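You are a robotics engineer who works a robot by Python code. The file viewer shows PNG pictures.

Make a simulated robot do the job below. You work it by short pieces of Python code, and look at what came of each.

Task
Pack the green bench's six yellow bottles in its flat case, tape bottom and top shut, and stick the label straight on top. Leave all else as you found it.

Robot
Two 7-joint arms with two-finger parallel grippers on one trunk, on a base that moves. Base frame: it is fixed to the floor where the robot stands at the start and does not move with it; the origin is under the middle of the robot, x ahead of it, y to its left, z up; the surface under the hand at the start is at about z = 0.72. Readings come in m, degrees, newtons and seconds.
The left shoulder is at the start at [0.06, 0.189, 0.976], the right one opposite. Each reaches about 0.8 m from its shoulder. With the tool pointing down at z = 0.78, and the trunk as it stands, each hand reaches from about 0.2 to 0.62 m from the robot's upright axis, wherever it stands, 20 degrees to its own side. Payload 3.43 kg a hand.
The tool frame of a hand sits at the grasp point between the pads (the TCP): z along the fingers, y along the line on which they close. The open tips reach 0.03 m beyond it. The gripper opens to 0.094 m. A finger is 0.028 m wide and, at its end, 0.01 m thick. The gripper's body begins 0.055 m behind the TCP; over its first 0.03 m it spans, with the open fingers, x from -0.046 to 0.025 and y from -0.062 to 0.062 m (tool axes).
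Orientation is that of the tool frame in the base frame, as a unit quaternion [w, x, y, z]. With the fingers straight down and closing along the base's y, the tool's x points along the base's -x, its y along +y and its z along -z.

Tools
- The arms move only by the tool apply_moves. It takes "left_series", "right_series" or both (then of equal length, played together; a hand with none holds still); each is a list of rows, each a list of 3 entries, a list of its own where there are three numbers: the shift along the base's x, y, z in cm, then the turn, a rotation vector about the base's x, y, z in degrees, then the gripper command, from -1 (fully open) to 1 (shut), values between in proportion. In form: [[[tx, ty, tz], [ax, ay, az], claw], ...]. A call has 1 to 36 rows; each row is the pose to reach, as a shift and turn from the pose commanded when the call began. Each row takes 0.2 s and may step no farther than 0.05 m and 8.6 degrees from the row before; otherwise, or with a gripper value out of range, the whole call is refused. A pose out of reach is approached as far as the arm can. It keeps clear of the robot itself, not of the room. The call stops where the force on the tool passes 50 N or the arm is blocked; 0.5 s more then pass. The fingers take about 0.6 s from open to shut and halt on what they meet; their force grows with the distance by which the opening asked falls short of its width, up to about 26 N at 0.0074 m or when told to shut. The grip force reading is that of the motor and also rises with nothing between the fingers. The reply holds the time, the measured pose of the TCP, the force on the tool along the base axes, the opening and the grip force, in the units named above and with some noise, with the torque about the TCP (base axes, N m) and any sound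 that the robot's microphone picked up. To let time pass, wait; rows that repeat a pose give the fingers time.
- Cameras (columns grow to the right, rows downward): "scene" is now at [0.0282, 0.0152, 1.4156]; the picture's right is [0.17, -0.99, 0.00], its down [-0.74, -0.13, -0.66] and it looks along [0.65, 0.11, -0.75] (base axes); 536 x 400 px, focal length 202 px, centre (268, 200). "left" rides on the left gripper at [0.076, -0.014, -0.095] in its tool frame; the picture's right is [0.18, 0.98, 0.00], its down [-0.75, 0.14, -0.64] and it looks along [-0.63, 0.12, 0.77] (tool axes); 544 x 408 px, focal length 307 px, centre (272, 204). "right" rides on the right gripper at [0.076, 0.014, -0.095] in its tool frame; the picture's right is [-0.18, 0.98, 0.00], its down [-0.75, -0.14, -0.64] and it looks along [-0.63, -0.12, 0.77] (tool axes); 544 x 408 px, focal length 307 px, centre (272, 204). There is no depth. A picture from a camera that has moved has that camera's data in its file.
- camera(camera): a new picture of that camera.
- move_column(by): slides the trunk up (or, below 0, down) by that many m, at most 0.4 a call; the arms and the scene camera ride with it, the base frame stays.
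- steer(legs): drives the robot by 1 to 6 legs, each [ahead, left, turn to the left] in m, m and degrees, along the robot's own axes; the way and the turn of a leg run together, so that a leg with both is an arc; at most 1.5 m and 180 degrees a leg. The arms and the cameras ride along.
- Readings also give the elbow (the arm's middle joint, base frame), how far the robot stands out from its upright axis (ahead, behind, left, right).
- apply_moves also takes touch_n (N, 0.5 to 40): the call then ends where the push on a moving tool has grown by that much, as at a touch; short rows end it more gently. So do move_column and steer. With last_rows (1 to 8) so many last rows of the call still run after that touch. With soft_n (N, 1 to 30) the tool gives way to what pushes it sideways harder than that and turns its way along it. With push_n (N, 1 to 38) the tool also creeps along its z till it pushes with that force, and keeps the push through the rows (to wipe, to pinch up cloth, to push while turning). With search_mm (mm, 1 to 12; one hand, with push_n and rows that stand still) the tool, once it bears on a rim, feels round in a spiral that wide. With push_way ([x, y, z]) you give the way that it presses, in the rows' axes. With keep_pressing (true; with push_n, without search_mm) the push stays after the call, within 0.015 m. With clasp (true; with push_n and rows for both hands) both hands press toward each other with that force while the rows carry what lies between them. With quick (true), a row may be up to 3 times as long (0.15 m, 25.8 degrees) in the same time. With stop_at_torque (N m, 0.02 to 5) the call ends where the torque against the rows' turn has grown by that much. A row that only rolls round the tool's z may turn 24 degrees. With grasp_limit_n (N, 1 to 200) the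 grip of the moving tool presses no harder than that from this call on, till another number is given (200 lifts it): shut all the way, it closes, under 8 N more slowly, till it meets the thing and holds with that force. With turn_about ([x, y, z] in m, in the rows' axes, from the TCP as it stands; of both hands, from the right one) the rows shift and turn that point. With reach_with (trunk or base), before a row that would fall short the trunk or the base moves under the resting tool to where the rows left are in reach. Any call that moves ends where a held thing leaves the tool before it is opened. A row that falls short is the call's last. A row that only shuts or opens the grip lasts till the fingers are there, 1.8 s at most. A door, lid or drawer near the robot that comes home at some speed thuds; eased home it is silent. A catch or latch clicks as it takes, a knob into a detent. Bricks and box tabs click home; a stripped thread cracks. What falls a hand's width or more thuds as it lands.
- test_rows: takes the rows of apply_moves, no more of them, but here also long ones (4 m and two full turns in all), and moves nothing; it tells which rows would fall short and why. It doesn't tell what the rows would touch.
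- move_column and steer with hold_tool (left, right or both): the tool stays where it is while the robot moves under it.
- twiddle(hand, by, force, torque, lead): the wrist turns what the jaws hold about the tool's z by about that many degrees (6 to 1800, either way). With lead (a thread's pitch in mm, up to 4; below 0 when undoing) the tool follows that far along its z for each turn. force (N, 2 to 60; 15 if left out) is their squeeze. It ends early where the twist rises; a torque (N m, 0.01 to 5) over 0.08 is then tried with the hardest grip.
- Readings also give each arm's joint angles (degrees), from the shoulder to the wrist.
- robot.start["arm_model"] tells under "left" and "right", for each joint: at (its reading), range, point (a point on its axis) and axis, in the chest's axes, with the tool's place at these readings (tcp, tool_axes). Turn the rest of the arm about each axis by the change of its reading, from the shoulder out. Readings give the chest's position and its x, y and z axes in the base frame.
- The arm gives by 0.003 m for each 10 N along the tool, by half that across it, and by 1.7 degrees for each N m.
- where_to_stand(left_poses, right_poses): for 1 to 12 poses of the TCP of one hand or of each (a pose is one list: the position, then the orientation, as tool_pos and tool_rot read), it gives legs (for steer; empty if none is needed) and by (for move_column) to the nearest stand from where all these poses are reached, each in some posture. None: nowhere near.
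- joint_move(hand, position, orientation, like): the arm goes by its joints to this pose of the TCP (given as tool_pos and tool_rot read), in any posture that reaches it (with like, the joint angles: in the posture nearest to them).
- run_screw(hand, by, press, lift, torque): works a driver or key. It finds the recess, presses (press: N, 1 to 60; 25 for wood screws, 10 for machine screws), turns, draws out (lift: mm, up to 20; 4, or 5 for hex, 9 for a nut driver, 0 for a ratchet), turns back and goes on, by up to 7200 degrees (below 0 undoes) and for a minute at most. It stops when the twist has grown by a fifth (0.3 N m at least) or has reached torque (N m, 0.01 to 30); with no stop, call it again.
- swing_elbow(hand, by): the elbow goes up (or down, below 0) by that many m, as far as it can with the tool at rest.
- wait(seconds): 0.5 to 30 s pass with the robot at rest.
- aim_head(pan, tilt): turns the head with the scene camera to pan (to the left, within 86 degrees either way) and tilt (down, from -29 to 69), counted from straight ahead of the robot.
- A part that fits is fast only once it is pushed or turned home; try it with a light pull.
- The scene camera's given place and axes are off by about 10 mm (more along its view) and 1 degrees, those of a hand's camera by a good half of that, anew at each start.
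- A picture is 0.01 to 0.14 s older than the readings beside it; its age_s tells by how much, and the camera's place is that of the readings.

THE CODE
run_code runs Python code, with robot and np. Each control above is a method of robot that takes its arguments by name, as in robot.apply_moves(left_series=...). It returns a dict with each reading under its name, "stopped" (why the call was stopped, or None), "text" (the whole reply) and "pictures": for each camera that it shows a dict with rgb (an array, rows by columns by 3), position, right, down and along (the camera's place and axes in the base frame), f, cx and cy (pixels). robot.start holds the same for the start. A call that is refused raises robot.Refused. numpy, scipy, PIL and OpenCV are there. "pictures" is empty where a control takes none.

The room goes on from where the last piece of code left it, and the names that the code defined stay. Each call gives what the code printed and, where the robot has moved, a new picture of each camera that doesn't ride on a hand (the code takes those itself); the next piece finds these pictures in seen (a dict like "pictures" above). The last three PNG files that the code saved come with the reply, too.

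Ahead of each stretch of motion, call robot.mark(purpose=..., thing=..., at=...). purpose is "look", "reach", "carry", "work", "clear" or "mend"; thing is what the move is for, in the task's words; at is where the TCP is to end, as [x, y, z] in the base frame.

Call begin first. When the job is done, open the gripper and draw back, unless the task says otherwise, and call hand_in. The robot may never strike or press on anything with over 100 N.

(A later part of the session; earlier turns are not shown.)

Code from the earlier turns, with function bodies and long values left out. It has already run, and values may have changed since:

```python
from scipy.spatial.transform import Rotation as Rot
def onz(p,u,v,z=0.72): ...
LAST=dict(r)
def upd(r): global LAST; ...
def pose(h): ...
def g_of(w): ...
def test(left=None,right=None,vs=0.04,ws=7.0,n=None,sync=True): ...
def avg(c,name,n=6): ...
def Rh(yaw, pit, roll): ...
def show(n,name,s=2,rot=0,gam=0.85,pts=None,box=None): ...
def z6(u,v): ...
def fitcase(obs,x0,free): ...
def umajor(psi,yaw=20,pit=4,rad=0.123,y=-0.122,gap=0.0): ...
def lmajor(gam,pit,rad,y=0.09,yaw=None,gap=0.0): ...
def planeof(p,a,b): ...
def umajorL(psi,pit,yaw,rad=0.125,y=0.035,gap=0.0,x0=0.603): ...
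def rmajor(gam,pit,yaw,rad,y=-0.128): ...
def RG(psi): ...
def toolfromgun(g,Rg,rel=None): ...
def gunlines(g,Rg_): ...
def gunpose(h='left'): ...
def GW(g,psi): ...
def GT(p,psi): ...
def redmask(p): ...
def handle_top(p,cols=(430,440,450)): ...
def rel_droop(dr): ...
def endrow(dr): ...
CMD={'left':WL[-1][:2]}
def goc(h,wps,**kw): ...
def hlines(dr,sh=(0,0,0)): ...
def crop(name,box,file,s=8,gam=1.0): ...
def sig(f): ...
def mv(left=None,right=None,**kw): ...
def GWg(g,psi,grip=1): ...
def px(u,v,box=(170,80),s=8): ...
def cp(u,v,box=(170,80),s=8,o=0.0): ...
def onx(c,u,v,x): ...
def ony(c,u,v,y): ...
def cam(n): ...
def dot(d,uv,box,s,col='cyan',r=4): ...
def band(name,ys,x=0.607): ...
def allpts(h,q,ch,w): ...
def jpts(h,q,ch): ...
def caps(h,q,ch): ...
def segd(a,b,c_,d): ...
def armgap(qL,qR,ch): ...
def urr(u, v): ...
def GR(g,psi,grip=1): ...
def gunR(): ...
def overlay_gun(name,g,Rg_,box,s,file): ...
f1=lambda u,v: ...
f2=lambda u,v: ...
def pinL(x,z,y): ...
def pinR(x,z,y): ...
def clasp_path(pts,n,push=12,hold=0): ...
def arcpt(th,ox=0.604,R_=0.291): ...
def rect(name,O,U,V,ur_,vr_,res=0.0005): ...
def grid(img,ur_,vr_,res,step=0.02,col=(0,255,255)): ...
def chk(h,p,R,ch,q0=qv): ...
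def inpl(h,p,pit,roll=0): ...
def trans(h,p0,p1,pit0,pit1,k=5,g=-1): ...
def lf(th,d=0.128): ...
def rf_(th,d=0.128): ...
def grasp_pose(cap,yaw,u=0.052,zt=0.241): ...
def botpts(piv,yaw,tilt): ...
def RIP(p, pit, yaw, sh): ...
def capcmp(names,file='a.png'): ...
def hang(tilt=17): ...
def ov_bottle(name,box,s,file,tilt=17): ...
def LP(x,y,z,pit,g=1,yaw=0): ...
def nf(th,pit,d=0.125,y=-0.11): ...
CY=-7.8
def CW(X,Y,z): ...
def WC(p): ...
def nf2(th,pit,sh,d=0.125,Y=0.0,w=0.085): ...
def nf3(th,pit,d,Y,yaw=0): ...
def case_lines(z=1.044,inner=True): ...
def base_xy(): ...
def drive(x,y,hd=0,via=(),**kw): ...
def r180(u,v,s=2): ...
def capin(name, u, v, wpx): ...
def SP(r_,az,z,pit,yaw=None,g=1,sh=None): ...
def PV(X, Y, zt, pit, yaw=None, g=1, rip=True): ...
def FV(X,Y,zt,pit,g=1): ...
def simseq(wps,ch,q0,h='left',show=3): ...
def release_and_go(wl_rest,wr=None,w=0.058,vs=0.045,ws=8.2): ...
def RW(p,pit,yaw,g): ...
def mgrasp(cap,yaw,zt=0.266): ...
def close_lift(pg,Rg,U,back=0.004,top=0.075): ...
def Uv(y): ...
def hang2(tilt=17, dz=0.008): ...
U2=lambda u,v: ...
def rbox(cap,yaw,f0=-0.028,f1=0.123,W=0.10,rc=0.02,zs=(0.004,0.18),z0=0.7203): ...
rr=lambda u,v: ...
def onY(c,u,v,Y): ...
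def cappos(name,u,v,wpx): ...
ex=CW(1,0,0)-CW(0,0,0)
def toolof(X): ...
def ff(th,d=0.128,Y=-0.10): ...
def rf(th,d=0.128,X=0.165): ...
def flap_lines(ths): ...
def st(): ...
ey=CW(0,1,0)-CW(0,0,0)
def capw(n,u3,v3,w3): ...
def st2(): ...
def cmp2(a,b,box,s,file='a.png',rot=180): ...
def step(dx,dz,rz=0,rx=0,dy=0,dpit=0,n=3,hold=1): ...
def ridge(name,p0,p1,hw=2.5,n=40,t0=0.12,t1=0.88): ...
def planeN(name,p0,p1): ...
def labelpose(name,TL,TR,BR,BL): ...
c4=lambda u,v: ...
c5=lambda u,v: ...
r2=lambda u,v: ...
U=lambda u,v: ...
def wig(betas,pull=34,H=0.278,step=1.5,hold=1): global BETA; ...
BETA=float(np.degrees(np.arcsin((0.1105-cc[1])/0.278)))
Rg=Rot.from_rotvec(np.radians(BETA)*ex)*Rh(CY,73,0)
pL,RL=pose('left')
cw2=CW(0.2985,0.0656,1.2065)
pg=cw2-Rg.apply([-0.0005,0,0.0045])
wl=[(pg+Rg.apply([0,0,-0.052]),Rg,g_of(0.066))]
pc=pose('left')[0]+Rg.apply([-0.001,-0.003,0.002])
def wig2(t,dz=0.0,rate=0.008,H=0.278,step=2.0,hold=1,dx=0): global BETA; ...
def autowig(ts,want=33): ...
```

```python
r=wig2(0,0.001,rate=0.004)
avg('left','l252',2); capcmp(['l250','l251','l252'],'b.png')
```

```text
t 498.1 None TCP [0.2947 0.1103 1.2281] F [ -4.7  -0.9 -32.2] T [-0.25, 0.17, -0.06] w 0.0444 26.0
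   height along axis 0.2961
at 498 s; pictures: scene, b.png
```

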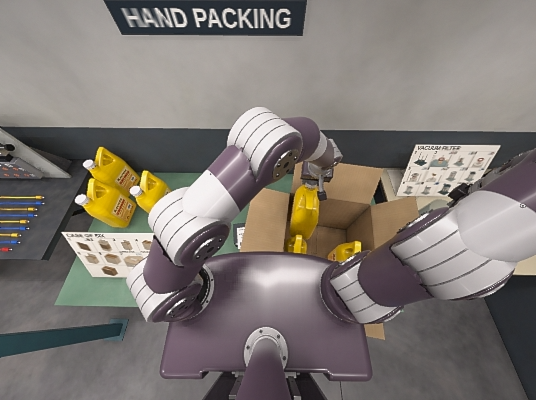

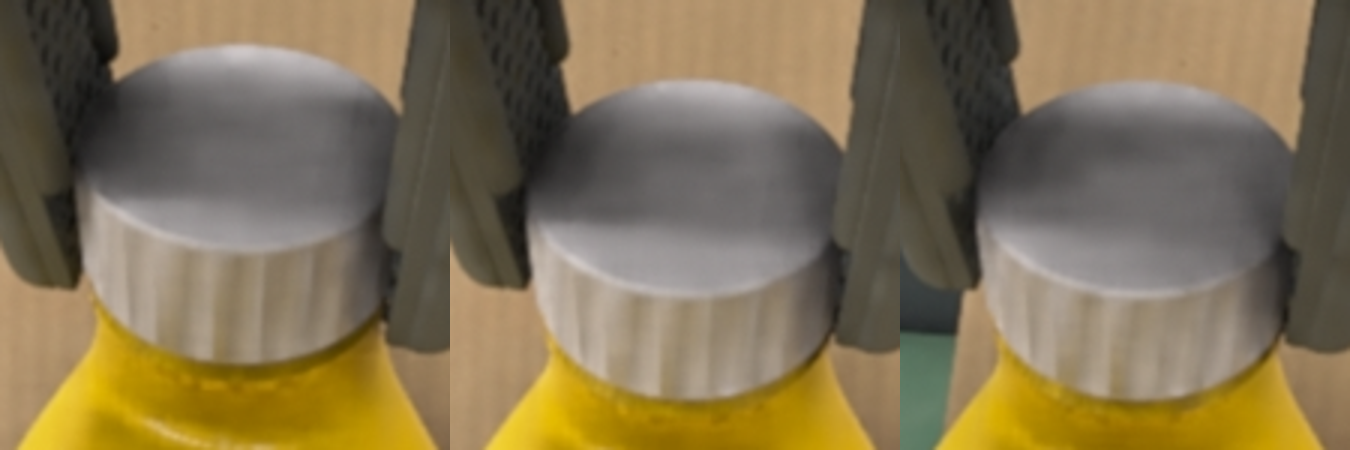

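```python
pL,RL=pose('left'); r=mv(left=[(pL+[0,0,0.005],RL,1)],n=3,hold=1,quiet=True); st()
avg('left','l253',2); capcmp(['l252','l253'],'b.png'); print(capin('l253',2*(544-(365-235/3)),2*(408-(230-188/3)),214))
```

```text
t 499.0 None TCP [0.2945 0.1097 1.2328] F [ -4.9  -0.5 -32.7] T [-0.04, 0.1, -0.1] w 0.0444 25.9
[0.0009 0.0015 0.0165]
at 499 s; pictures: scene, b.png
```

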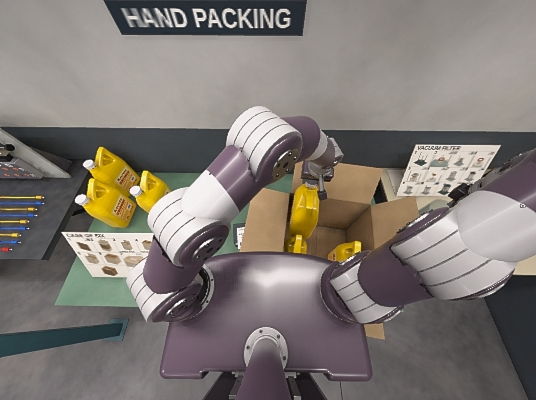

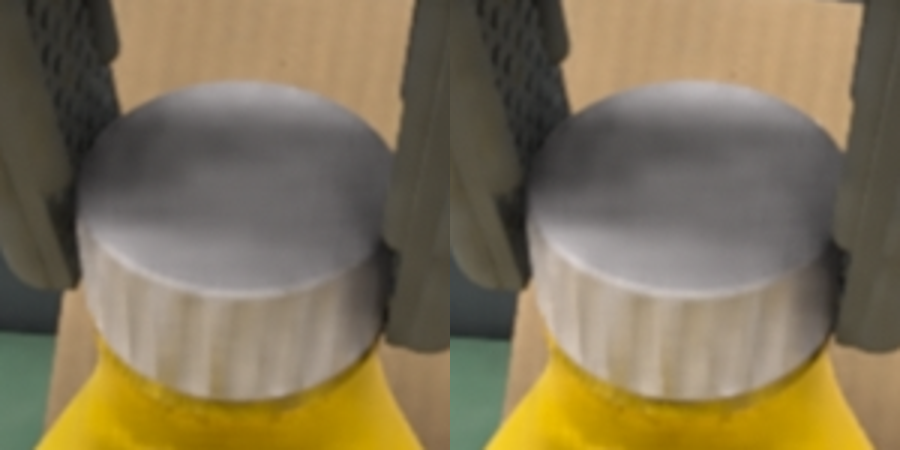

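```python
pL,RL=pose('left'); CMD.pop('left',None); R73=Rh(CY,73,0)
wl=[(CW(0.293,0.085,1.243),R73,1),(CW(0.292,0.035,1.235),R73,1),(CW(0.2915,0.018,1.20),R73,1),(CW(0.2915,0.018,1.065),R73,1)]
r=test(left=wl+[(CW(0.2915,0.018,1.025),R73,1)],vs=0.015)
if 'every row' in r['text']:
    robot.mark(purpose='mend',thing='yellow bottle',at=list(CW(0.2915,0.018,1.04).round(3)))
    r=mv(left=wl[:2],vs=0.012,quiet=True); st()
    r=mv(left=[wl[2],(CW(0.2915,0.018,1.025),R73,1)],n=30,touch_n=16,quiet=True); st()
    avg('left','l254',2); capcmp(['l253','l254'],'b.png'); avg('scene','s254',4); show('s254','a.png',7,pts=case_lines()+case_lines(0.728),box=(275,165,385,262))
```

```text
20 rows: every row is in reach
t 500.8 None TCP [0.2926 0.0358 1.2339] F [ -5.5   0.8 -31. ] T [0.32, 0.28, -0.05] w 0.0444 25.8
t 509.9 stopped in row 30 (left hand): the force on the tool changed by as much as was asked; the commanded pose now lies on the row's line, as far along as the tool got TCP [0.293  0.0192 1.0419] F [ -2.9   0.7 -26.4] T [0.1, 0.11, -0.04] w 0.0443 25.8
at 510 s; pictures: scene, b.png, a.png
```

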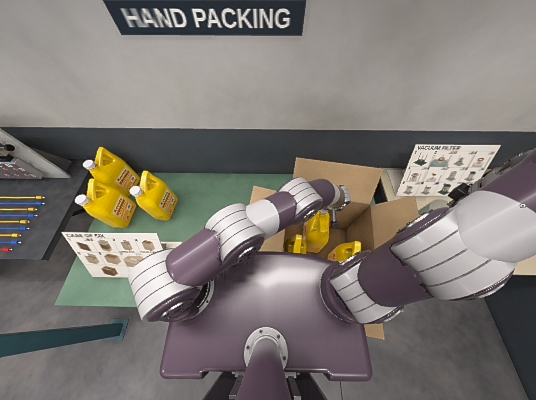

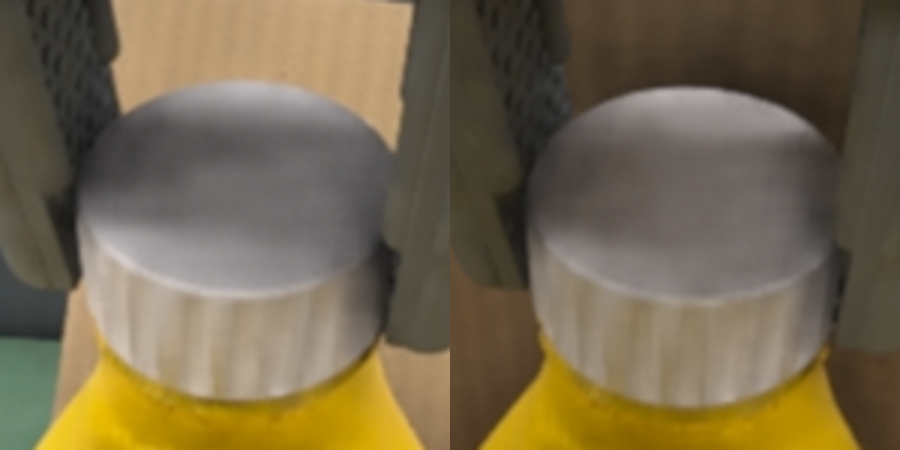

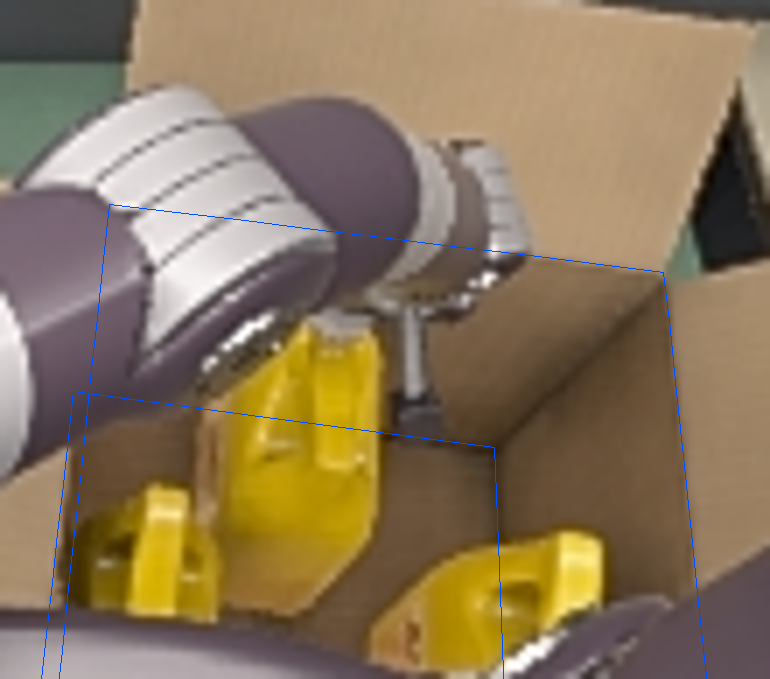

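```python
pL,RL=pose('left'); CMD.pop('left',None)
robot.mark(purpose='clear',thing='yellow bottle',at=list(CW(0.29,0.018,1.11).round(3)))
r=mv(left=[(pL+[0,0,-0.010],RL,1),(pL+[0,0,-0.010],RL,g_of(0.062))],n=3,hold=2,quiet=True); st()
pL,RL=pose('left'); CMD.pop('left',None)
r=mv(left=[(pL+[-0.006,0,0.04],RL,g_of(0.064)),(CW(0.288,0.018,1.11),Rh(CY,80,0),g_of(0.064))],vs=0.03,quiet=True); st()
robot.mark(purpose='mend',thing='yellow bottle',at=list(CW(0.29,0.018,1.11).round(3)))
r=drive(0.125,-0.13,hold_tool='left')
avg('left','l255',4); avg('scene','s255',6)
show('l255','c.png',2,rot=180,pts=case_lines()+case_lines(0.728)); show('s255','a.png',6,pts=case_lines()+case_lines(0.728),box=(150,120,330,280))
```

```text
t 511.2 None TCP [0.2955 0.0163 1.0334] F [0.2 0.3 0.5] T [0.0, -0.04, 0.01] w 0.0623 0.1
t 513.1 None TCP [0.287  0.019  1.1107] F [-0.   0.2  0.8] T [0.0, 0.03, 0.0] w 0.0641 0.0
t 521.7 stopped: None
left pos [ 0.687  -0.0016  1.1114] z [ 0.17  -0.02  -0.985] y [0.136 0.991 0.004] F [1.1, 0.0, 0.0] T [-0.02, 0.0, 0.01] w 0.0641 gf 0.1 q [-6.4, 55.1, 18.7, 73.4, -0.1, 22.6, -1.2]
right pos [ 0.3858 -0.6448  1.3125] z [ 0.027 -0.045 -0.999] y [-0.642  0.765 -0.052] F [-0.1, -0.4, -0.6] T [0.01, -0.01, 0.01] w 0.0941 gf 0.0 q [58.2, 18.1, 11.2, 107.5, -0.1, 40.1, -98.4]
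  | robot x, y, heading: [0.1211, -0.1299, -0.4]
  | chest position: [0.1264, -0.1336, 1.4199]
  | stops so far: 1, the hardest at 66 N
at 522 s; pictures: scene, c.png, a.png
```

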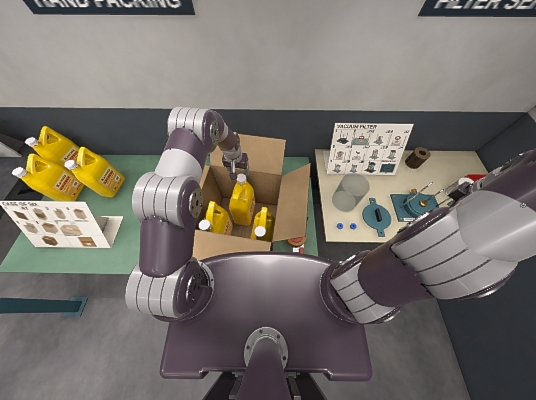

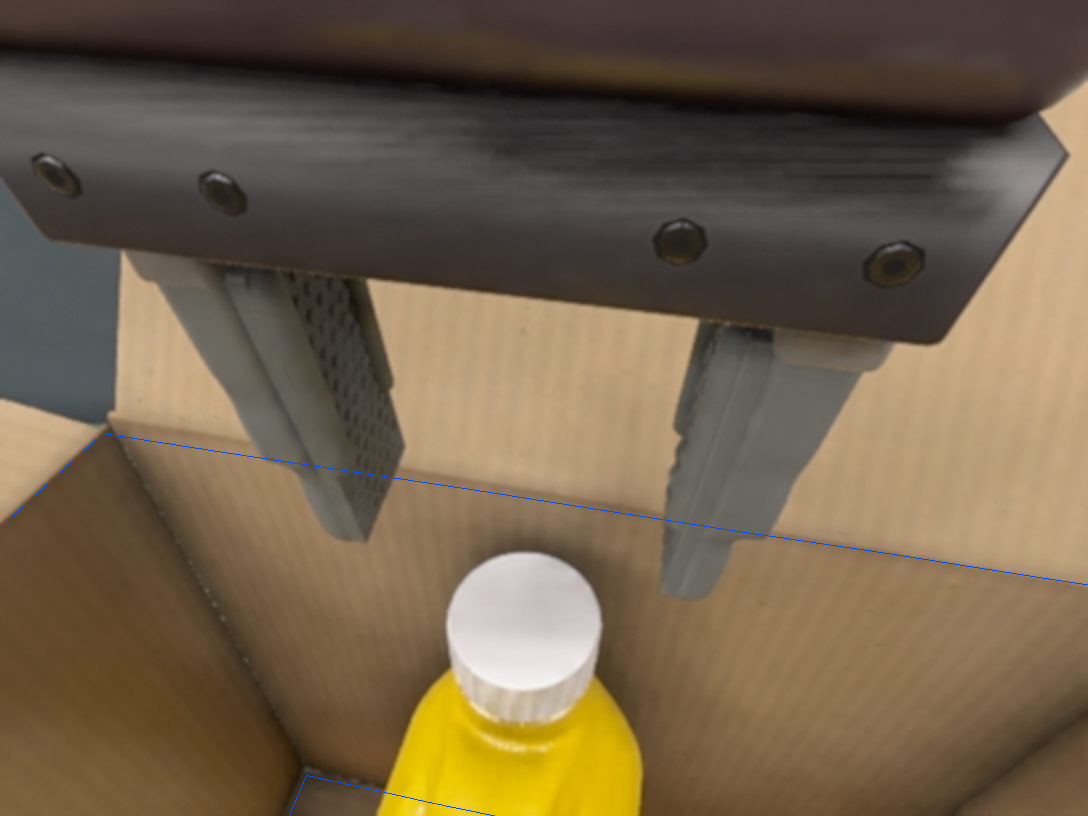

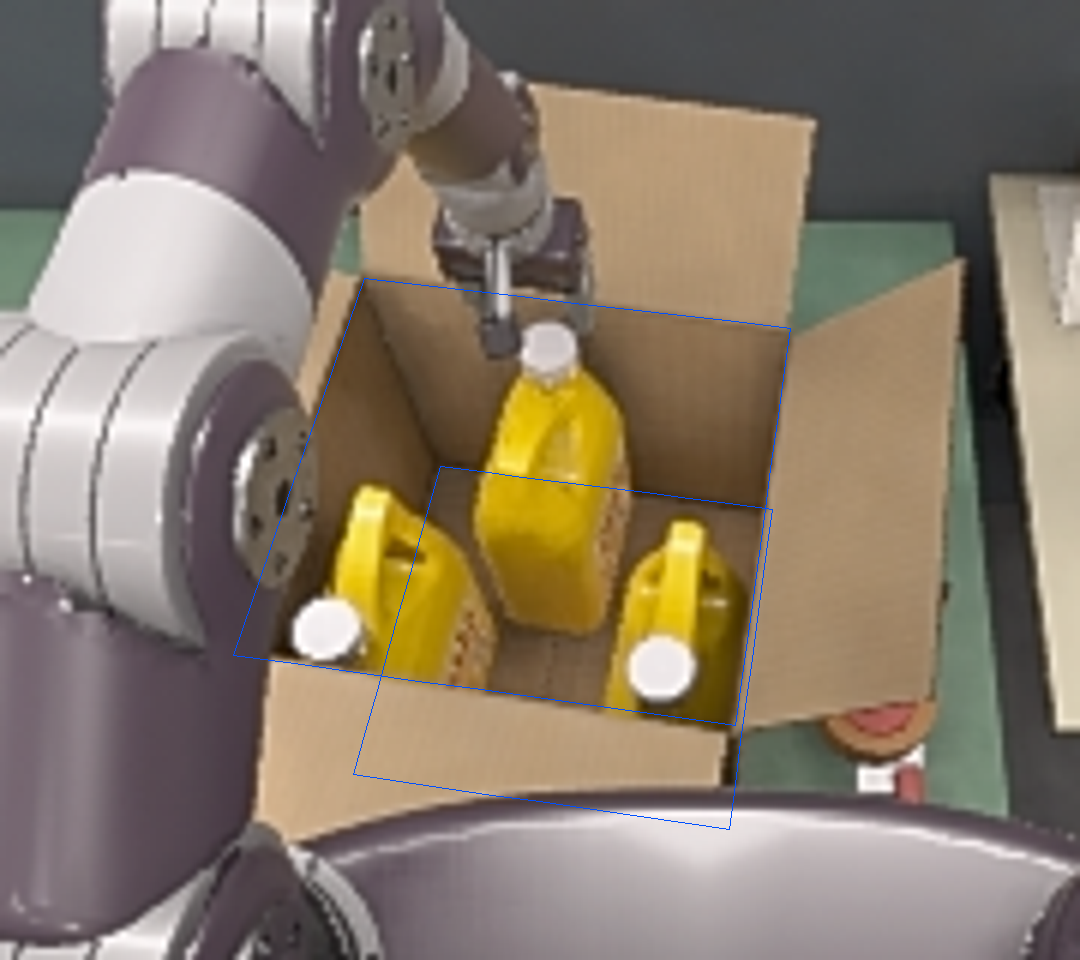

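```python
c=cam('l255')
print('far rim',[WC(onz(c,*r180(u,v),1.044)).round(4) for u,v in ((112,424),(240,440),(420,470),(640,507),(830,540),(1085,583))],'left rim',WC(onz(c,*r180(0,522),1.044)).round(4),'floor',WC(onz(c,*r180(305,768),0.7273)).round(4))
print('C cap',WC(onz(c,*r180(524,620),1.0235)).round(4))
c=cam('s255'); U=lambda u,v:(150+u/6,120+v/6)
for nm,a,b in (('A',(327,628),(373,492)),('B',(662,667),(686,526)),('C',(548,348),(505,470))): print(nm,WC(onz(c,*U(*a),1.0235)).round(4),WC(onz(c,*U(*b),1.02)).round(4))
print('rim',[WC(onz(c,*U(u,v),1.044)).round(4) for u,v in ((362,277),(790,332),(733,730),(275,660))])
from scipy.spatial import ConvexHull
def bottle_pts(f0=0.026,f1=0.134,W=0.102,r=0.022):
    ring=[]
    for (cu,cv,a0) in ((f1-r,W/2-r,0),(-f0+r,W/2-r,90),(-f0+r,-W/2+r,180),(f1-r,-W/2+r,270)):
        for a in np.radians(a0+np.linspace(0,90,5)): ring.append((cu+r*np.cos(a),cv+r*np.sin(a)))
    pts=[(u,v,z) for u,v in ring for z in (0.003,0.205)]+[(0.119,s*0.013,0.296) for s in (-1,1)]+[(0.023*np.cos(a),0.023*np.sin(a),0.296) for a in np.linspace(0,6.28,9)[:-1]]
    return np.array(pts)
BP=bottle_pts(); BH=ConvexHull(BP)
def dens(pts,hull,k=6):
    out=[pts]
    E={tuple(sorted((s[i],s[(i+1)%3]))) for s in hull.simplices for i in range(3)}
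    for a,b in E: out.append(pts[a]+(pts[b]-pts[a])*np.linspace(0,1,k+2)[1:-1,None])
    return np.vstack(out)
BD=dens(BP,BH,8)
def bpose(X,Y,zp,ang,tilt):
    # pivot (0.016 under the cap top); ang: direction from cap to handle in the case frame
    R=Rot.from_euler('z',ang,degrees=True)*Rot.from_euler('y',tilt,degrees=True); return R,np.array([X,Y,zp])-R.apply([0,0,0.28])
def bgap(a,b):
    Pa=a[0].apply(BD)+a[1]; q=b[0].inv().apply(Pa-b[1]); d1=(q@BH.equations[:,:3].T+BH.equations[:,3]).max(1).min()
    Pb=b[0].apply(BD)+b[1]; q=a[0].inv().apply(Pb-a[1]); d2=(q@BH.equations[:,:3].T+BH.equations[:,3]).max(1).min()
    return min(d1,d2)
WALL=dict(near=0.003,far=0.328,left=0.1755,right=-0.1735)
def wgap(a):
    Q=a[0].apply(BD)+a[1]; Q=Q[Q[:,2]<1.046]
    if len(Q)==0: return {}
    return dict(near=Q[:,0].min()-WALL['near'],far=WALL['far']-Q[:,0].max(),left=WALL['left']-Q[:,1].max(),right=Q[:,1].min()-WALL['right'],floor=Q[:,2].min()-0.7273)
def check(path,others,k=3,tilt=17):
    for i in range(len(path)-1):
        for s in np.linspace(0,1,k+1)[(0 if i==0 else 1):]:
            v=np.array(path[i],float)*(1-s)+np.array(path[i+1],float)*s; a=bpose(*v,tilt); w=wgap(a)
            print(v.round(3),{n:round(float(bgap(a,o)),3) for n,o in others.items()},{n:round(float(g),3) for n,g in w.items() if g<0.03})
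stand=lambda X,Y,ang: bpose(X,Y,0.7273+0.28,ang,0)
OA=stand(0.030,0.121,1); OB=stand(0.043,-0.117,0)
check([(0.21,0.012,1.06,180),(0.216,-0.005,1.06,155),(0.238,-0.03,1.06,128),(0.262,-0.048,1.06,102),(0.27,-0.055,1.06,90)],{'A':OA,'B':OB},k=2)
```

```text
far rim [array([0.3331, 0.1738, 1.044 ]), array([0.3346, 0.1256, 1.044 ]), array([0.3333, 0.0601, 1.044 ]), array([ 0.3317, -0.013 ,  1.044 ]), array([ 0.33  , -0.0706,  1.044 ]), array([ 0.3284, -0.1409,  1.044 ])] left rim [0.2878 0.1754 1.044 ] floor [0.3324 0.177  0.7273]
C cap [0.2981 0.0174 1.0235]
A [0.0381 0.1239 1.0235] [0.1505 0.1226 1.02  ]
B [ 0.0434 -0.1164  1.0235] [ 0.1559 -0.1161  1.02  ]
C [0.2958 0.0176 1.0235] [0.1833 0.028  1.02  ]
rim [array([0.329 , 0.1759, 1.044 ]), array([ 0.3245, -0.1737,  1.044 ]), array([-0.0002, -0.1721,  1.044 ]), array([0.0036, 0.1444, 1.044 ])]
[  0.21    0.012   1.06  180.   ] {'A': 0.009, 'B': 0.027} {'far': 0.012, 'floor': 0.029}
[  0.213   0.004   1.06  167.5  ] {'A': 0.001, 'B': 0.029} {'far': 0.005, 'floor': 0.029}
[  0.216  -0.005   1.06  155.   ] {'A': -0.002, 'B': 0.028} {'far': 0.002, 'floor': 0.029}
[  0.227  -0.017   1.06  141.5  ] {'A': 0.012, 'B': 0.027} {'far': -0.005, 'floor': 0.029}
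[  0.238  -0.03    1.06  128.   ] {'A': 0.032, 'B': 0.028} {'far': -0.006, 'floor': 0.029}
[  0.25   -0.039   1.06  115.   ] {'A': 0.042, 'B': 0.034} {'far': -0.006, 'right': 0.024, 'floor': 0.029}
[  0.262  -0.048   1.06  102.   ] {'A': 0.057, 'B': 0.04} {'far': -0.002, 'right': 0.016, 'floor': 0.029}
[ 0.266 -0.052  1.06  96.   ] {'A': 0.065, 'B': 0.041} {'far': 0.002, 'right': 0.014, 'floor': 0.029}
[ 0.27  -0.055  1.06  90.   ] {'A': 0.077, 'B': 0.042} {'far': 0.007, 'right': 0.013, 'floor': 0.029}
at 522 s; pictures: none, as the robot has not moved
```

```python
capC=CW(0.2981,0.0174,1.0235); cA=CW(0.033,0.1225,1.0235); cB=CW(0.0434,-0.1168,1.0235)
ctr=CW(0.1665,0,0); CY=-8.8; CO=np.zeros(2); CO=(ctr-CW(0.1655,0,0))[:2]; ex=CW(1,0,0)-CW(0,0,0); ey=CW(0,1,0)-CW(0,0,0); Mc=np.c_[ex,ey,[0,0,1]]
WALL=dict(near=0.0035,far=0.328,left=0.1765,right=-0.173)
print(CO,WC(capC).round(4),WC(cA).round(4),WC(cB).round(4))
OA=stand(*WC(cA)[:2],1); OB=stand(*WC(cB)[:2],1)
pathC=[(0.205,-0.004,1.055,180),(0.209,-0.018,1.055,155),(0.226,-0.036,1.055,128),(0.252,-0.05,1.055,102),(0.268,-0.056,1.055,90)]
check(pathC,{'A':OA,'B':OB},k=2)
def VP(X,Y,zp,ang,mir,g=1,pit=90):
    # vertical tool; mir: camera on the handle side
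    R=Rh(CY+ang-(180 if mir else 0),pit,0); return (CW(X,Y,zp)-R.apply([0,0,0.02]),R,g)
cc=WC(capC); gC=VP(cc[0]-0.001,cc[1],1.0235+0.0035-0.02,180,True,g_of(0.064))
wl=[(gC[0]+[-0.002,0,0.045],gC[1],gC[2]),gC]
r=test(left=wl+[VP(*v,True) for v in pathC]+[VP(0.276,-0.146,1.0,90,True)])
if 'every row' in r['text']:
    robot.mark(purpose='reach',thing='yellow bottle',at=list(gC[0].round(3)))
    r=mv(left=wl,vs=0.025,quiet=True); st(); avg('left','l256',3); show('l256','c.png',2,rot=180,pts=[capC]+[[CW(cc[0]-u,cc[1]+s*0.013,0.975+u*0.4) for u in (0.03,0.06)] for s in (-1,1)])
```

```text
[0.4032 0.0226] [0.2968 0.0197 1.0235] [0.0299 0.1202 1.0235] [ 0.0445 -0.1189  1.0235]
[  0.205  -0.004   1.055 180.   ] {'A': 0.024, 'B': 0.011} {'far': 0.017, 'floor': 0.024}
[  0.207  -0.011   1.055 167.5  ] {'A': 0.015, 'B': 0.013} {'far': 0.011, 'floor': 0.024}
[  0.209  -0.018   1.055 155.   ] {'A': 0.008, 'B': 0.013} {'far': 0.009, 'floor': 0.024}
[  0.218  -0.027   1.055 141.5  ] {'A': 0.012, 'B': 0.013} {'far': 0.005, 'floor': 0.024}
[  0.226  -0.036   1.055 128.   ] {'A': 0.028, 'B': 0.014} {'far': 0.006, 'floor': 0.024}
[  0.239  -0.043   1.055 115.   ] {'A': 0.038, 'B': 0.021} {'far': 0.005, 'right': 0.02, 'floor': 0.024}
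[  0.252  -0.05    1.055 102.   ] {'A': 0.049, 'B': 0.029} {'far': 0.008, 'right': 0.013, 'floor': 0.024}
[ 0.26  -0.053  1.055 96.   ] {'A': 0.06, 'B': 0.034} {'far': 0.008, 'right': 0.012, 'floor': 0.024}
[ 0.268 -0.056  1.055 90.   ] {'A': 0.074, 'B': 0.038} {'far': 0.009, 'right': 0.011, 'floor': 0.024}
21 rows: every row is in reach
t 523.0 None TCP [0.2969 0.0185 1.0282] F [-0.8 -0.2  0.2] T [-0.01, -0.02, 0.02] w 0.0641 0.0
at 523 s; pictures: scene, c.png
```

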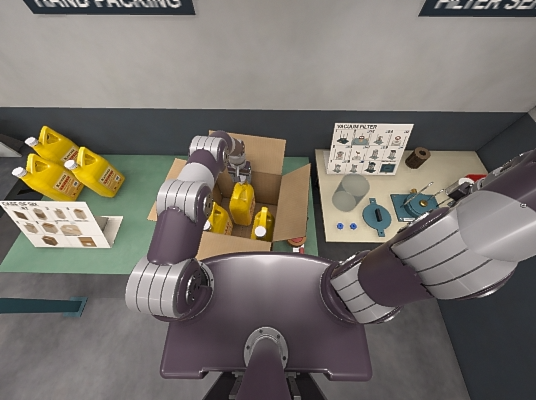

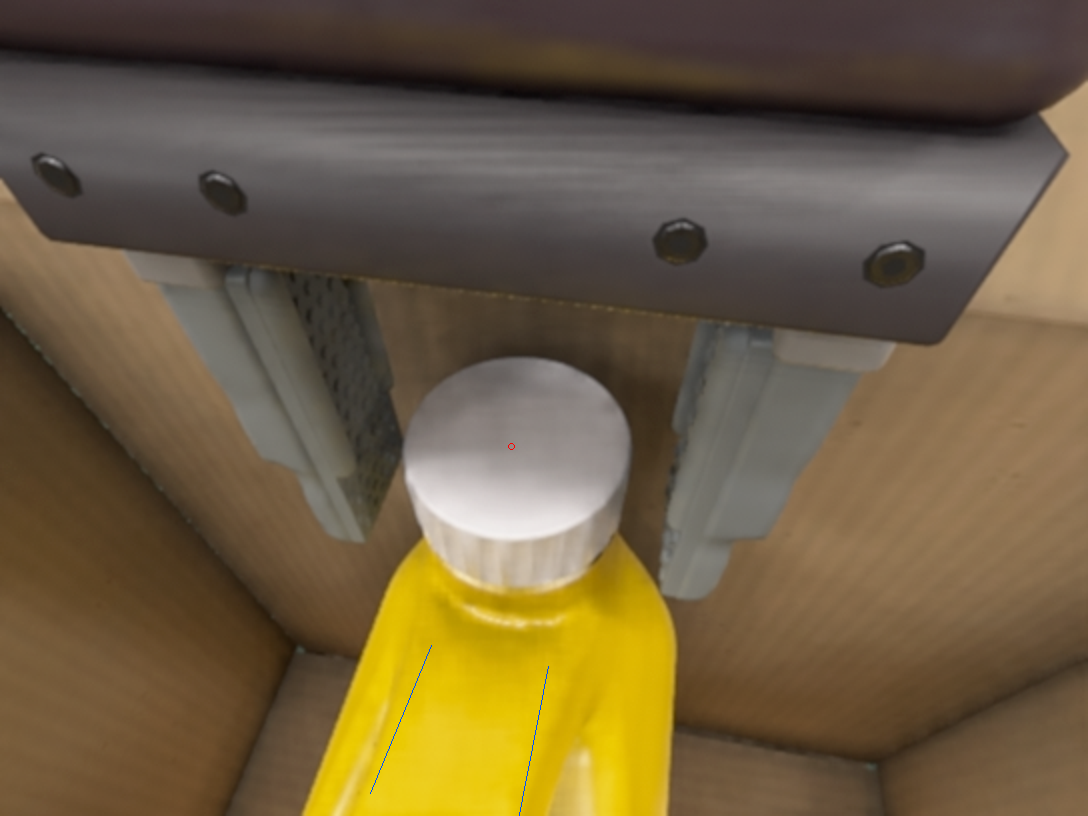

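```python
c=cam('l256'); print('floor corners',WC(onz(c,*r180(298,648),0.7273)).round(4),WC(onz(c,*r180(878,765),0.7273)).round(4))
def shut(p,R):
    r=mv(left=[(p,R,g_of(0.055)),(p,R,1)],n=2,hold=3,quiet=True); st()
shut(gC[0]+[0,0,-0.0005],gC[1])
robot.mark(purpose='carry',thing='yellow bottle',at=list(VP(0.276,-0.146,1.008,90,True)[0].round(3)))
wl=[VP(0.290,0.015,1.024,180,True),VP(0.255,0.003,1.044,180,True),VP(*pathC[0],True)]
r=mv(left=wl,vs=0.011,quiet=True); st()
if r['stopped'] is None and r['left_ft_force'][2]<-27:
    r=mv(left=[VP(*v,True) for v in pathC[1:]],vs=0.012,ws=6,hold=1,quiet=True); st()
avg('left','l257',3); avg('scene','s257',4)
def bl(a,zs=(0.003,0.205)):
    L=[]; n=len(BP[:40])//2
    for k in range(2):
        Q=[CW(*(a[0].apply(BP[2*i+k])+a[1])) for i in range(n)]; L+=[[Q[i],Q[(i+1)%n]] for i in range(n)]
    return L+[CW(*(a[0].apply(BP[40+i])+a[1])) for i in range(2)]
pv=WC(pose('left')[0]); a=bpose(pv[0],pv[1],pv[2]-0.024,90,17)
show('l257','c.png',2,rot=180,pts=case_lines()+bl(a)); show('s257','a.png',6,pts=case_lines()+bl(a)+bl(OA)+bl(OB),box=(150,120,330,280))
```

```text
floor corners [0.33   0.1784 0.7273] [ 0.3269 -0.1734  0.7273]
t 524.5 None TCP [0.2972 0.0189 1.0284] F [-0.3 -0.5  0. ] T [-0.06, -0.02, 0.02] w 0.0447 25.7
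t 527.8 None TCP [ 0.2037 -0.0057  1.0781] F [ -0.1  -0.8 -30.2] T [0.0, 0.12, -0.01] w 0.0444 25.1
t 531.7 None TCP [ 0.2674 -0.058   1.0762] F [  0.3  -0.1 -32. ] T [0.16, 0.09, 0.02] w 0.0444 25.8
at 532 s; pictures: scene, c.png, a.png
```

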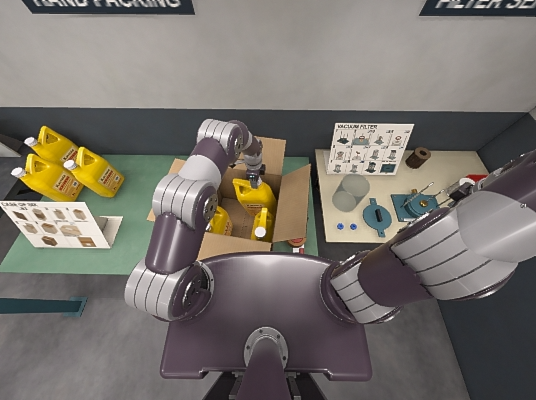

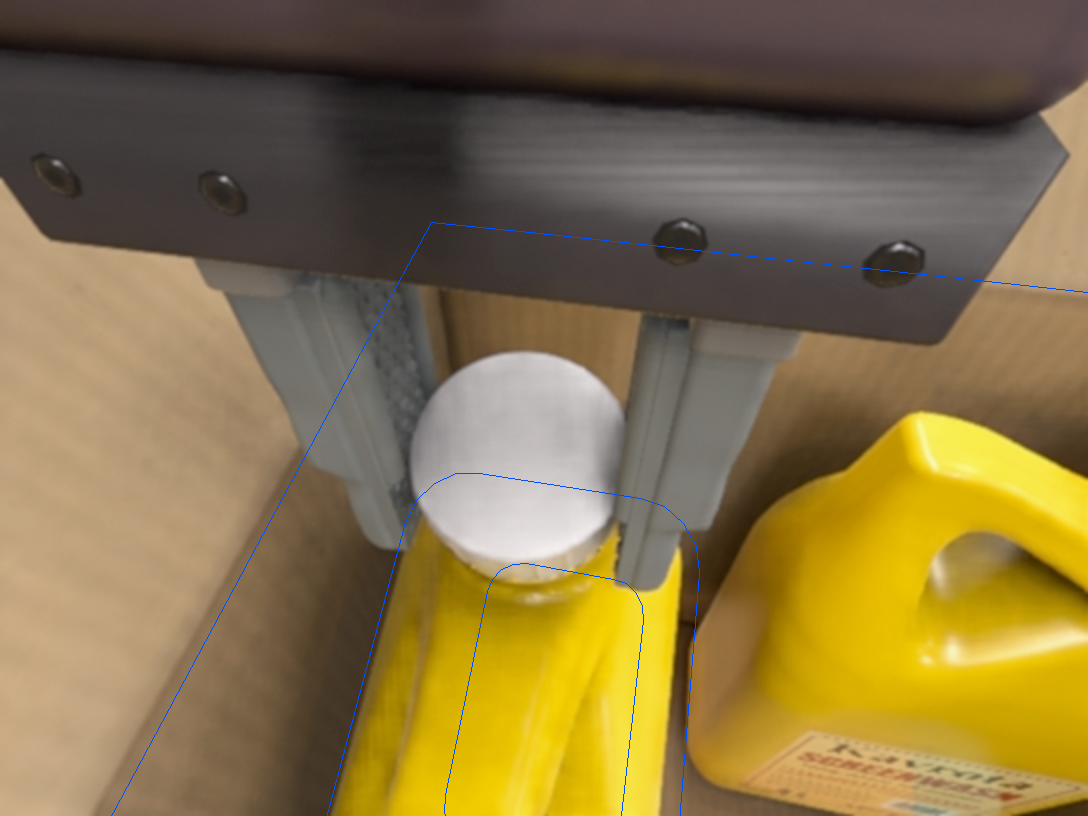

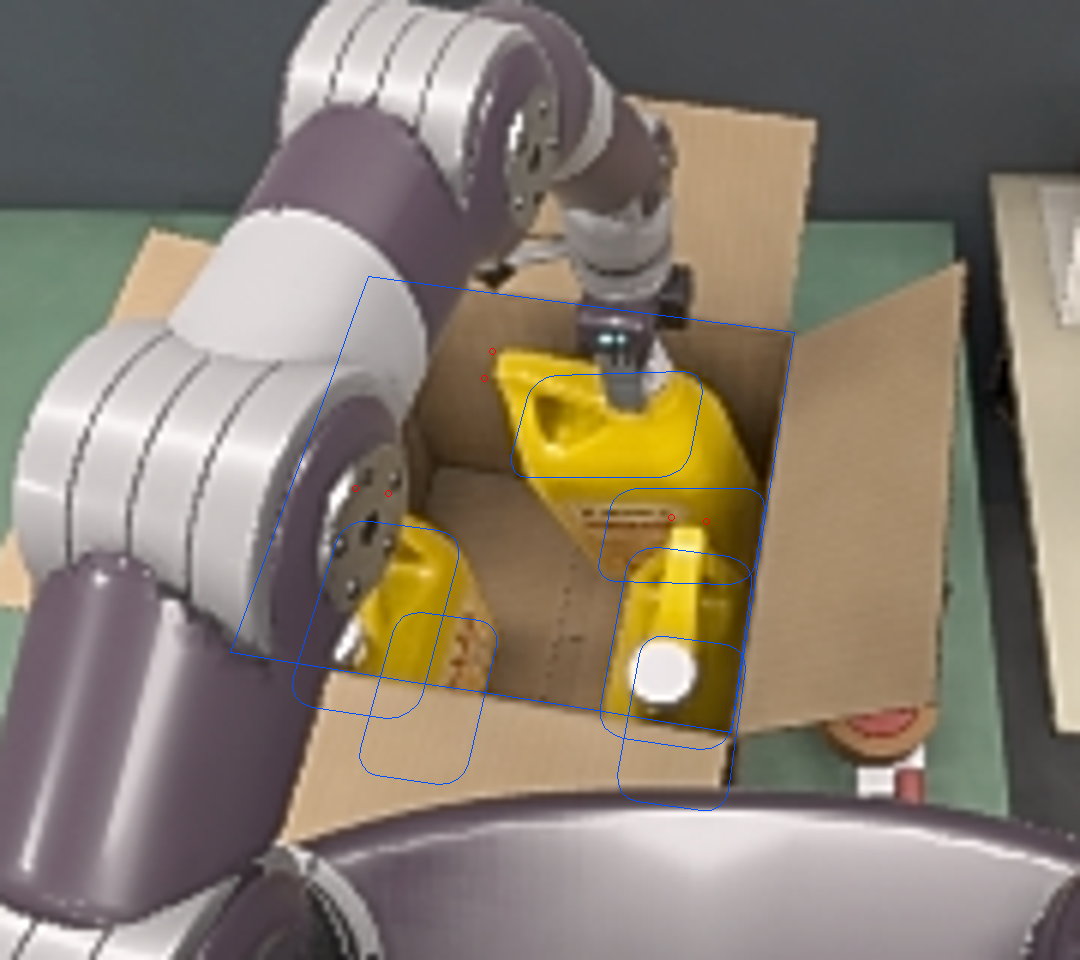

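```python
def TP(X,Y,zt,ang,mir,g=1): return VP(X,Y,zt-0.02,ang,mir,g)
wl=[TP(0.275,-0.066,1.068,90,True),TP(0.277,-0.10,1.058,90,True),TP(0.277,-0.141,1.043,90,True)]
r=mv(left=wl,vs=0.011,hold=1,quiet=True); st()
r=mv(left=[TP(0.277,-0.142,1.018,90,True)],n=5,touch_n=20,quiet=True); st()
avg('left','l258',3); pv=WC(pose('left')[0]); a=stand(pv[0],pv[1],90); show('l258','c.png',2,rot=180,pts=case_lines()+bl(a))
```

```text
t 534.1 None TCP [ 0.2764 -0.1401  1.0428] F [ -0.7   9.5 -27.9] T [0.24, -0.12, 0.25] w 0.0445 25.6
t 535.8 stopped in row 5 (left hand): the force on the tool changed by as much as was asked; the commanded pose now lies on the row's line, as far along as the tool got TCP [ 0.2775 -0.1398  1.0347] F [ -0.2   6.2 -29.2] T [0.14, -0.02, 0.17] w 0.0443 25.1
at 536 s; pictures: scene, c.png
```

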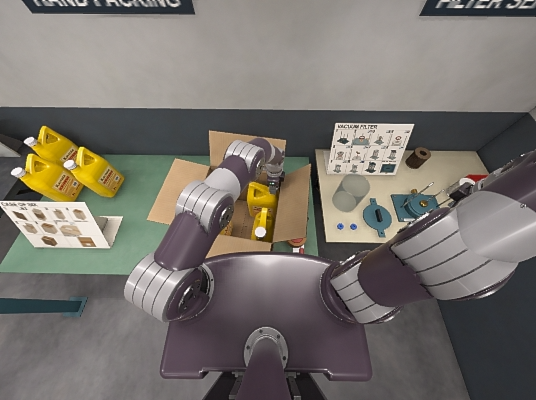

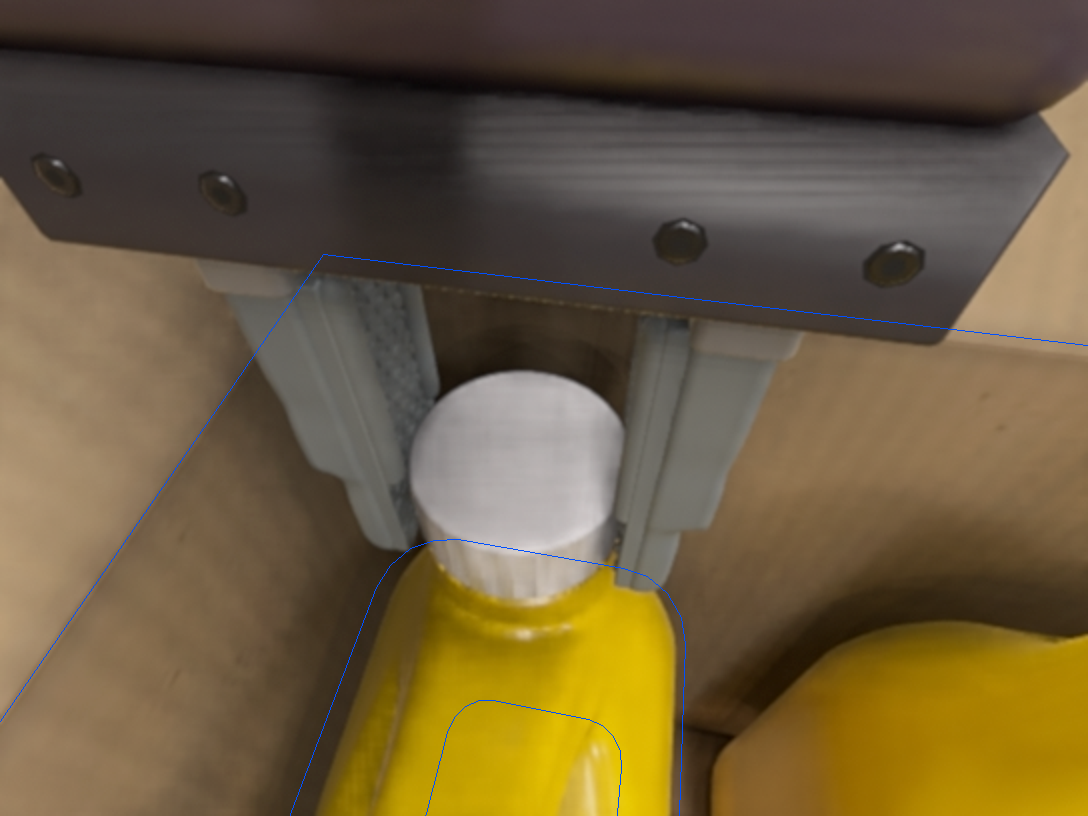

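```python
def letgo(dz=-0.010,dxy=(0,0),w=0.056):
    pL,RL=pose('left'); CMD.pop('left',None); p=pL+ex*dxy[0]+ey*dxy[1]+[0,0,dz]
    r=mv(left=[(p,RL,1),(p,RL,g_of(w))],n=3,hold=2,quiet=True); st(); CMD.pop('left',None)
robot.mark(purpose='clear',thing='yellow bottle',at=list(CW(0.277,-0.135,1.09).round(3)))
letgo(dxy=(0.0005,0.002))
pL,RL=pose('left'); b_=WC(cB); g=g_of(0.062)
wl=[(pL+[0,0,0.04],RL,g_of(0.056)),TP(0.24,-0.125,1.10,75,True,g),TP(0.14,-0.118,1.115,35,True,g),TP(b_[0],b_[1]+0.002,1.10,1,True,g)]
gB=TP(b_[0],b_[1],1.027,1,True,g)
r=test(left=wl+[gB])
if 'every row' in r['text']:
    robot.mark(purpose='reach',thing='yellow bottle',at=list(gB[0].round(3)))
    r=mv(left=wl,vs=0.035); avg('left','l259',3); avg('scene','s259',6)
    OC=stand(0.2775,-0.14,90)
    show('l259','c.png',2,rot=180,pts=case_lines()+[cB]); show('s259','a.png',6,pts=case_lines()+bl(OC),box=(150,120,330,280))
```

```text
t 537.8 None TCP [ 0.2764 -0.139   1.0252] F [-0.3  0.1 -0.5] T [0.03, -0.01, -0.01] w 0.0562 0.1
16 rows: every row is in reach
t 541.7 stopped: None
left pos [ 0.4297 -0.1013  1.0997] z [-0.    -0.002 -1.   ] y [-0.142 -0.99   0.002] F [0.6, 0.6, 0.8] T [0.03, -0.02, 0.01] w 0.0623 gf 0.1 q [-32.5, 28.6, 44.4, 103.4, 1.9, 3.4, -157.3]
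  | left joints allow a turn about the tool's z of: [10.0, -360.0]
  | robot x, y, heading: [0.1212, -0.1297, -0.4]
  | chest position: [0.1257, -0.1334, 1.4197]
  | stops so far: 1, the hardest at 66 N
at 542 s; pictures: scene, c.png, a.png
```

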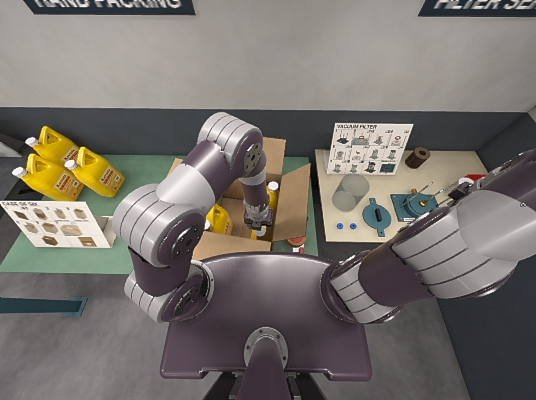

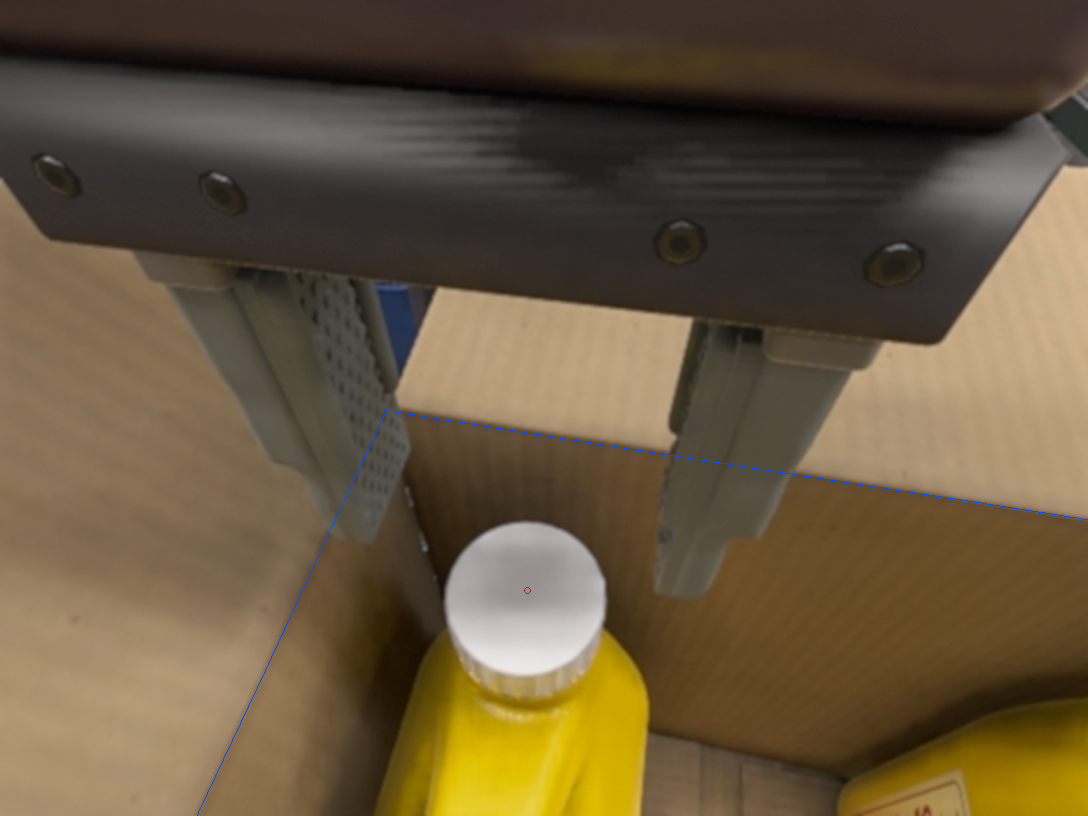

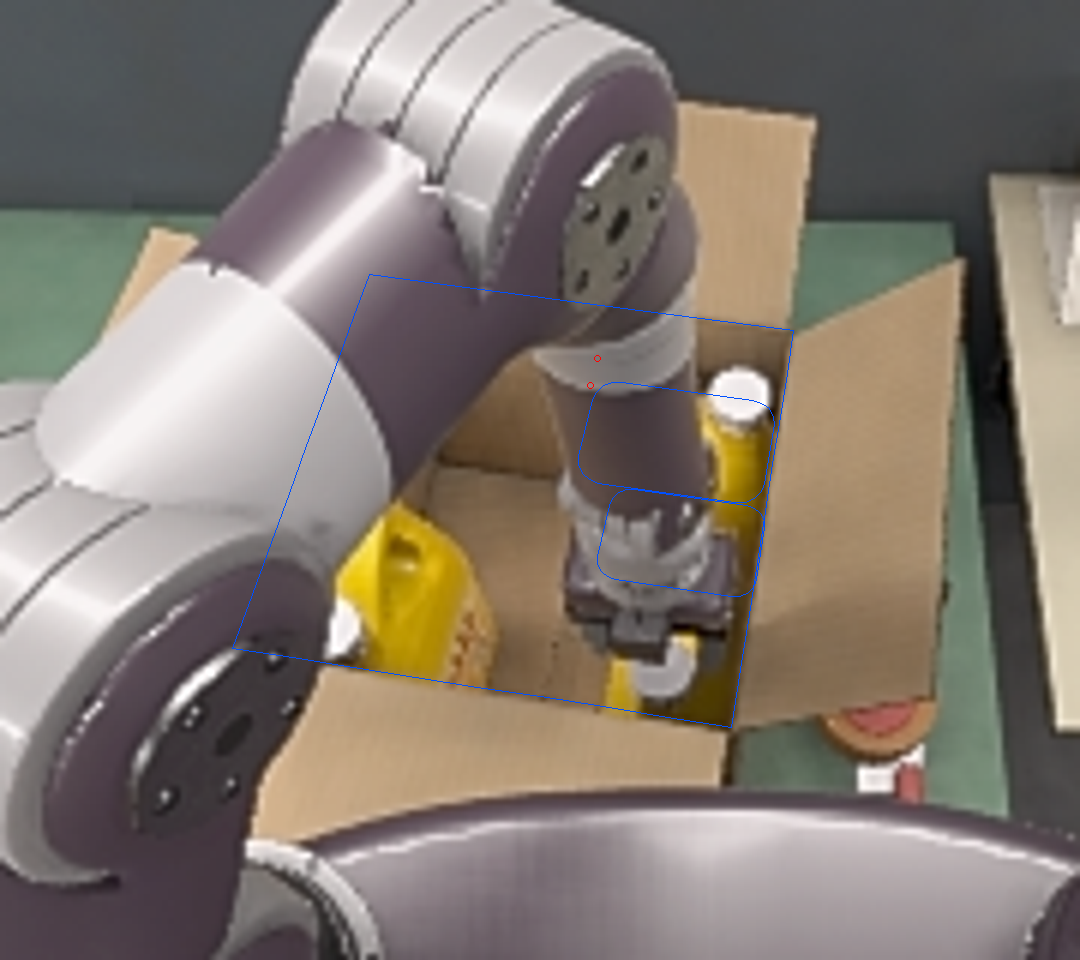

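```python
BP=bottle_pts(0.031,0.129); BH=ConvexHull(BP); BD=dens(BP,BH,8)
cB=onz(cam('l259'),*r180(525.5,597),1.0235); b_=WC(cB); print(b_, WC(onz(cam('s259'),150+741/6,120+394/6,1.0235)))
OA=stand(0.0345,0.1202,1); OC=stand(0.2765,-0.14,90)
pathB=[(0.118,-0.105,1.05,1),(0.119,-0.085,1.05,18),(0.112,-0.062,1.05,45),(0.088,-0.056,1.05,72),(0.063,-0.056,1.05,90)]
check(pathB,{'A':OA,'C':OC},k=2)
```

```text
[ 0.0465 -0.1191  1.0235] [ 0.2757 -0.1397  1.0235]
[ 0.118 -0.105  1.05   1.   ] {'A': 0.125, 'C': 0.008} {'near': 0.003, 'right': 0.015, 'floor': 0.02}
[ 0.118 -0.095  1.05   9.5  ] {'A': 0.109, 'C': 0.005} {'near': 0.001, 'right': 0.013, 'floor': 0.02}
[ 0.119 -0.085  1.05  18.   ] {'A': 0.089, 'C': 0.003} {'near': 0.0, 'right': 0.011, 'floor': 0.02}
[ 0.115 -0.074  1.05  31.5  ] {'A': 0.06, 'C': 0.008} {'near': -0.001, 'right': 0.006, 'floor': 0.02}
[ 0.112 -0.062  1.05  45.   ] {'A': 0.036, 'C': 0.017} {'near': 0.003, 'right': 0.006, 'floor': 0.02}
[ 0.1   -0.059  1.05  58.5  ] {'A': 0.026, 'C': 0.042} {'near': 0.003, 'right': 0.001, 'floor': 0.02}
[ 0.088 -0.056  1.05  72.   ] {'A': 0.021, 'C': 0.071} {'near': 0.007, 'right': 0.002, 'floor': 0.02}
[ 0.076 -0.056  1.05  81.   ] {'A': 0.022, 'C': 0.093} {'near': 0.008, 'right': 0.003, 'floor': 0.02}
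[ 0.063 -0.056  1.05  90.   ] {'A': 0.025, 'C': 0.112} {'near': 0.008, 'right': 0.006, 'floor': 0.02}
at 542 s; pictures: none, as the robot has not moved
```

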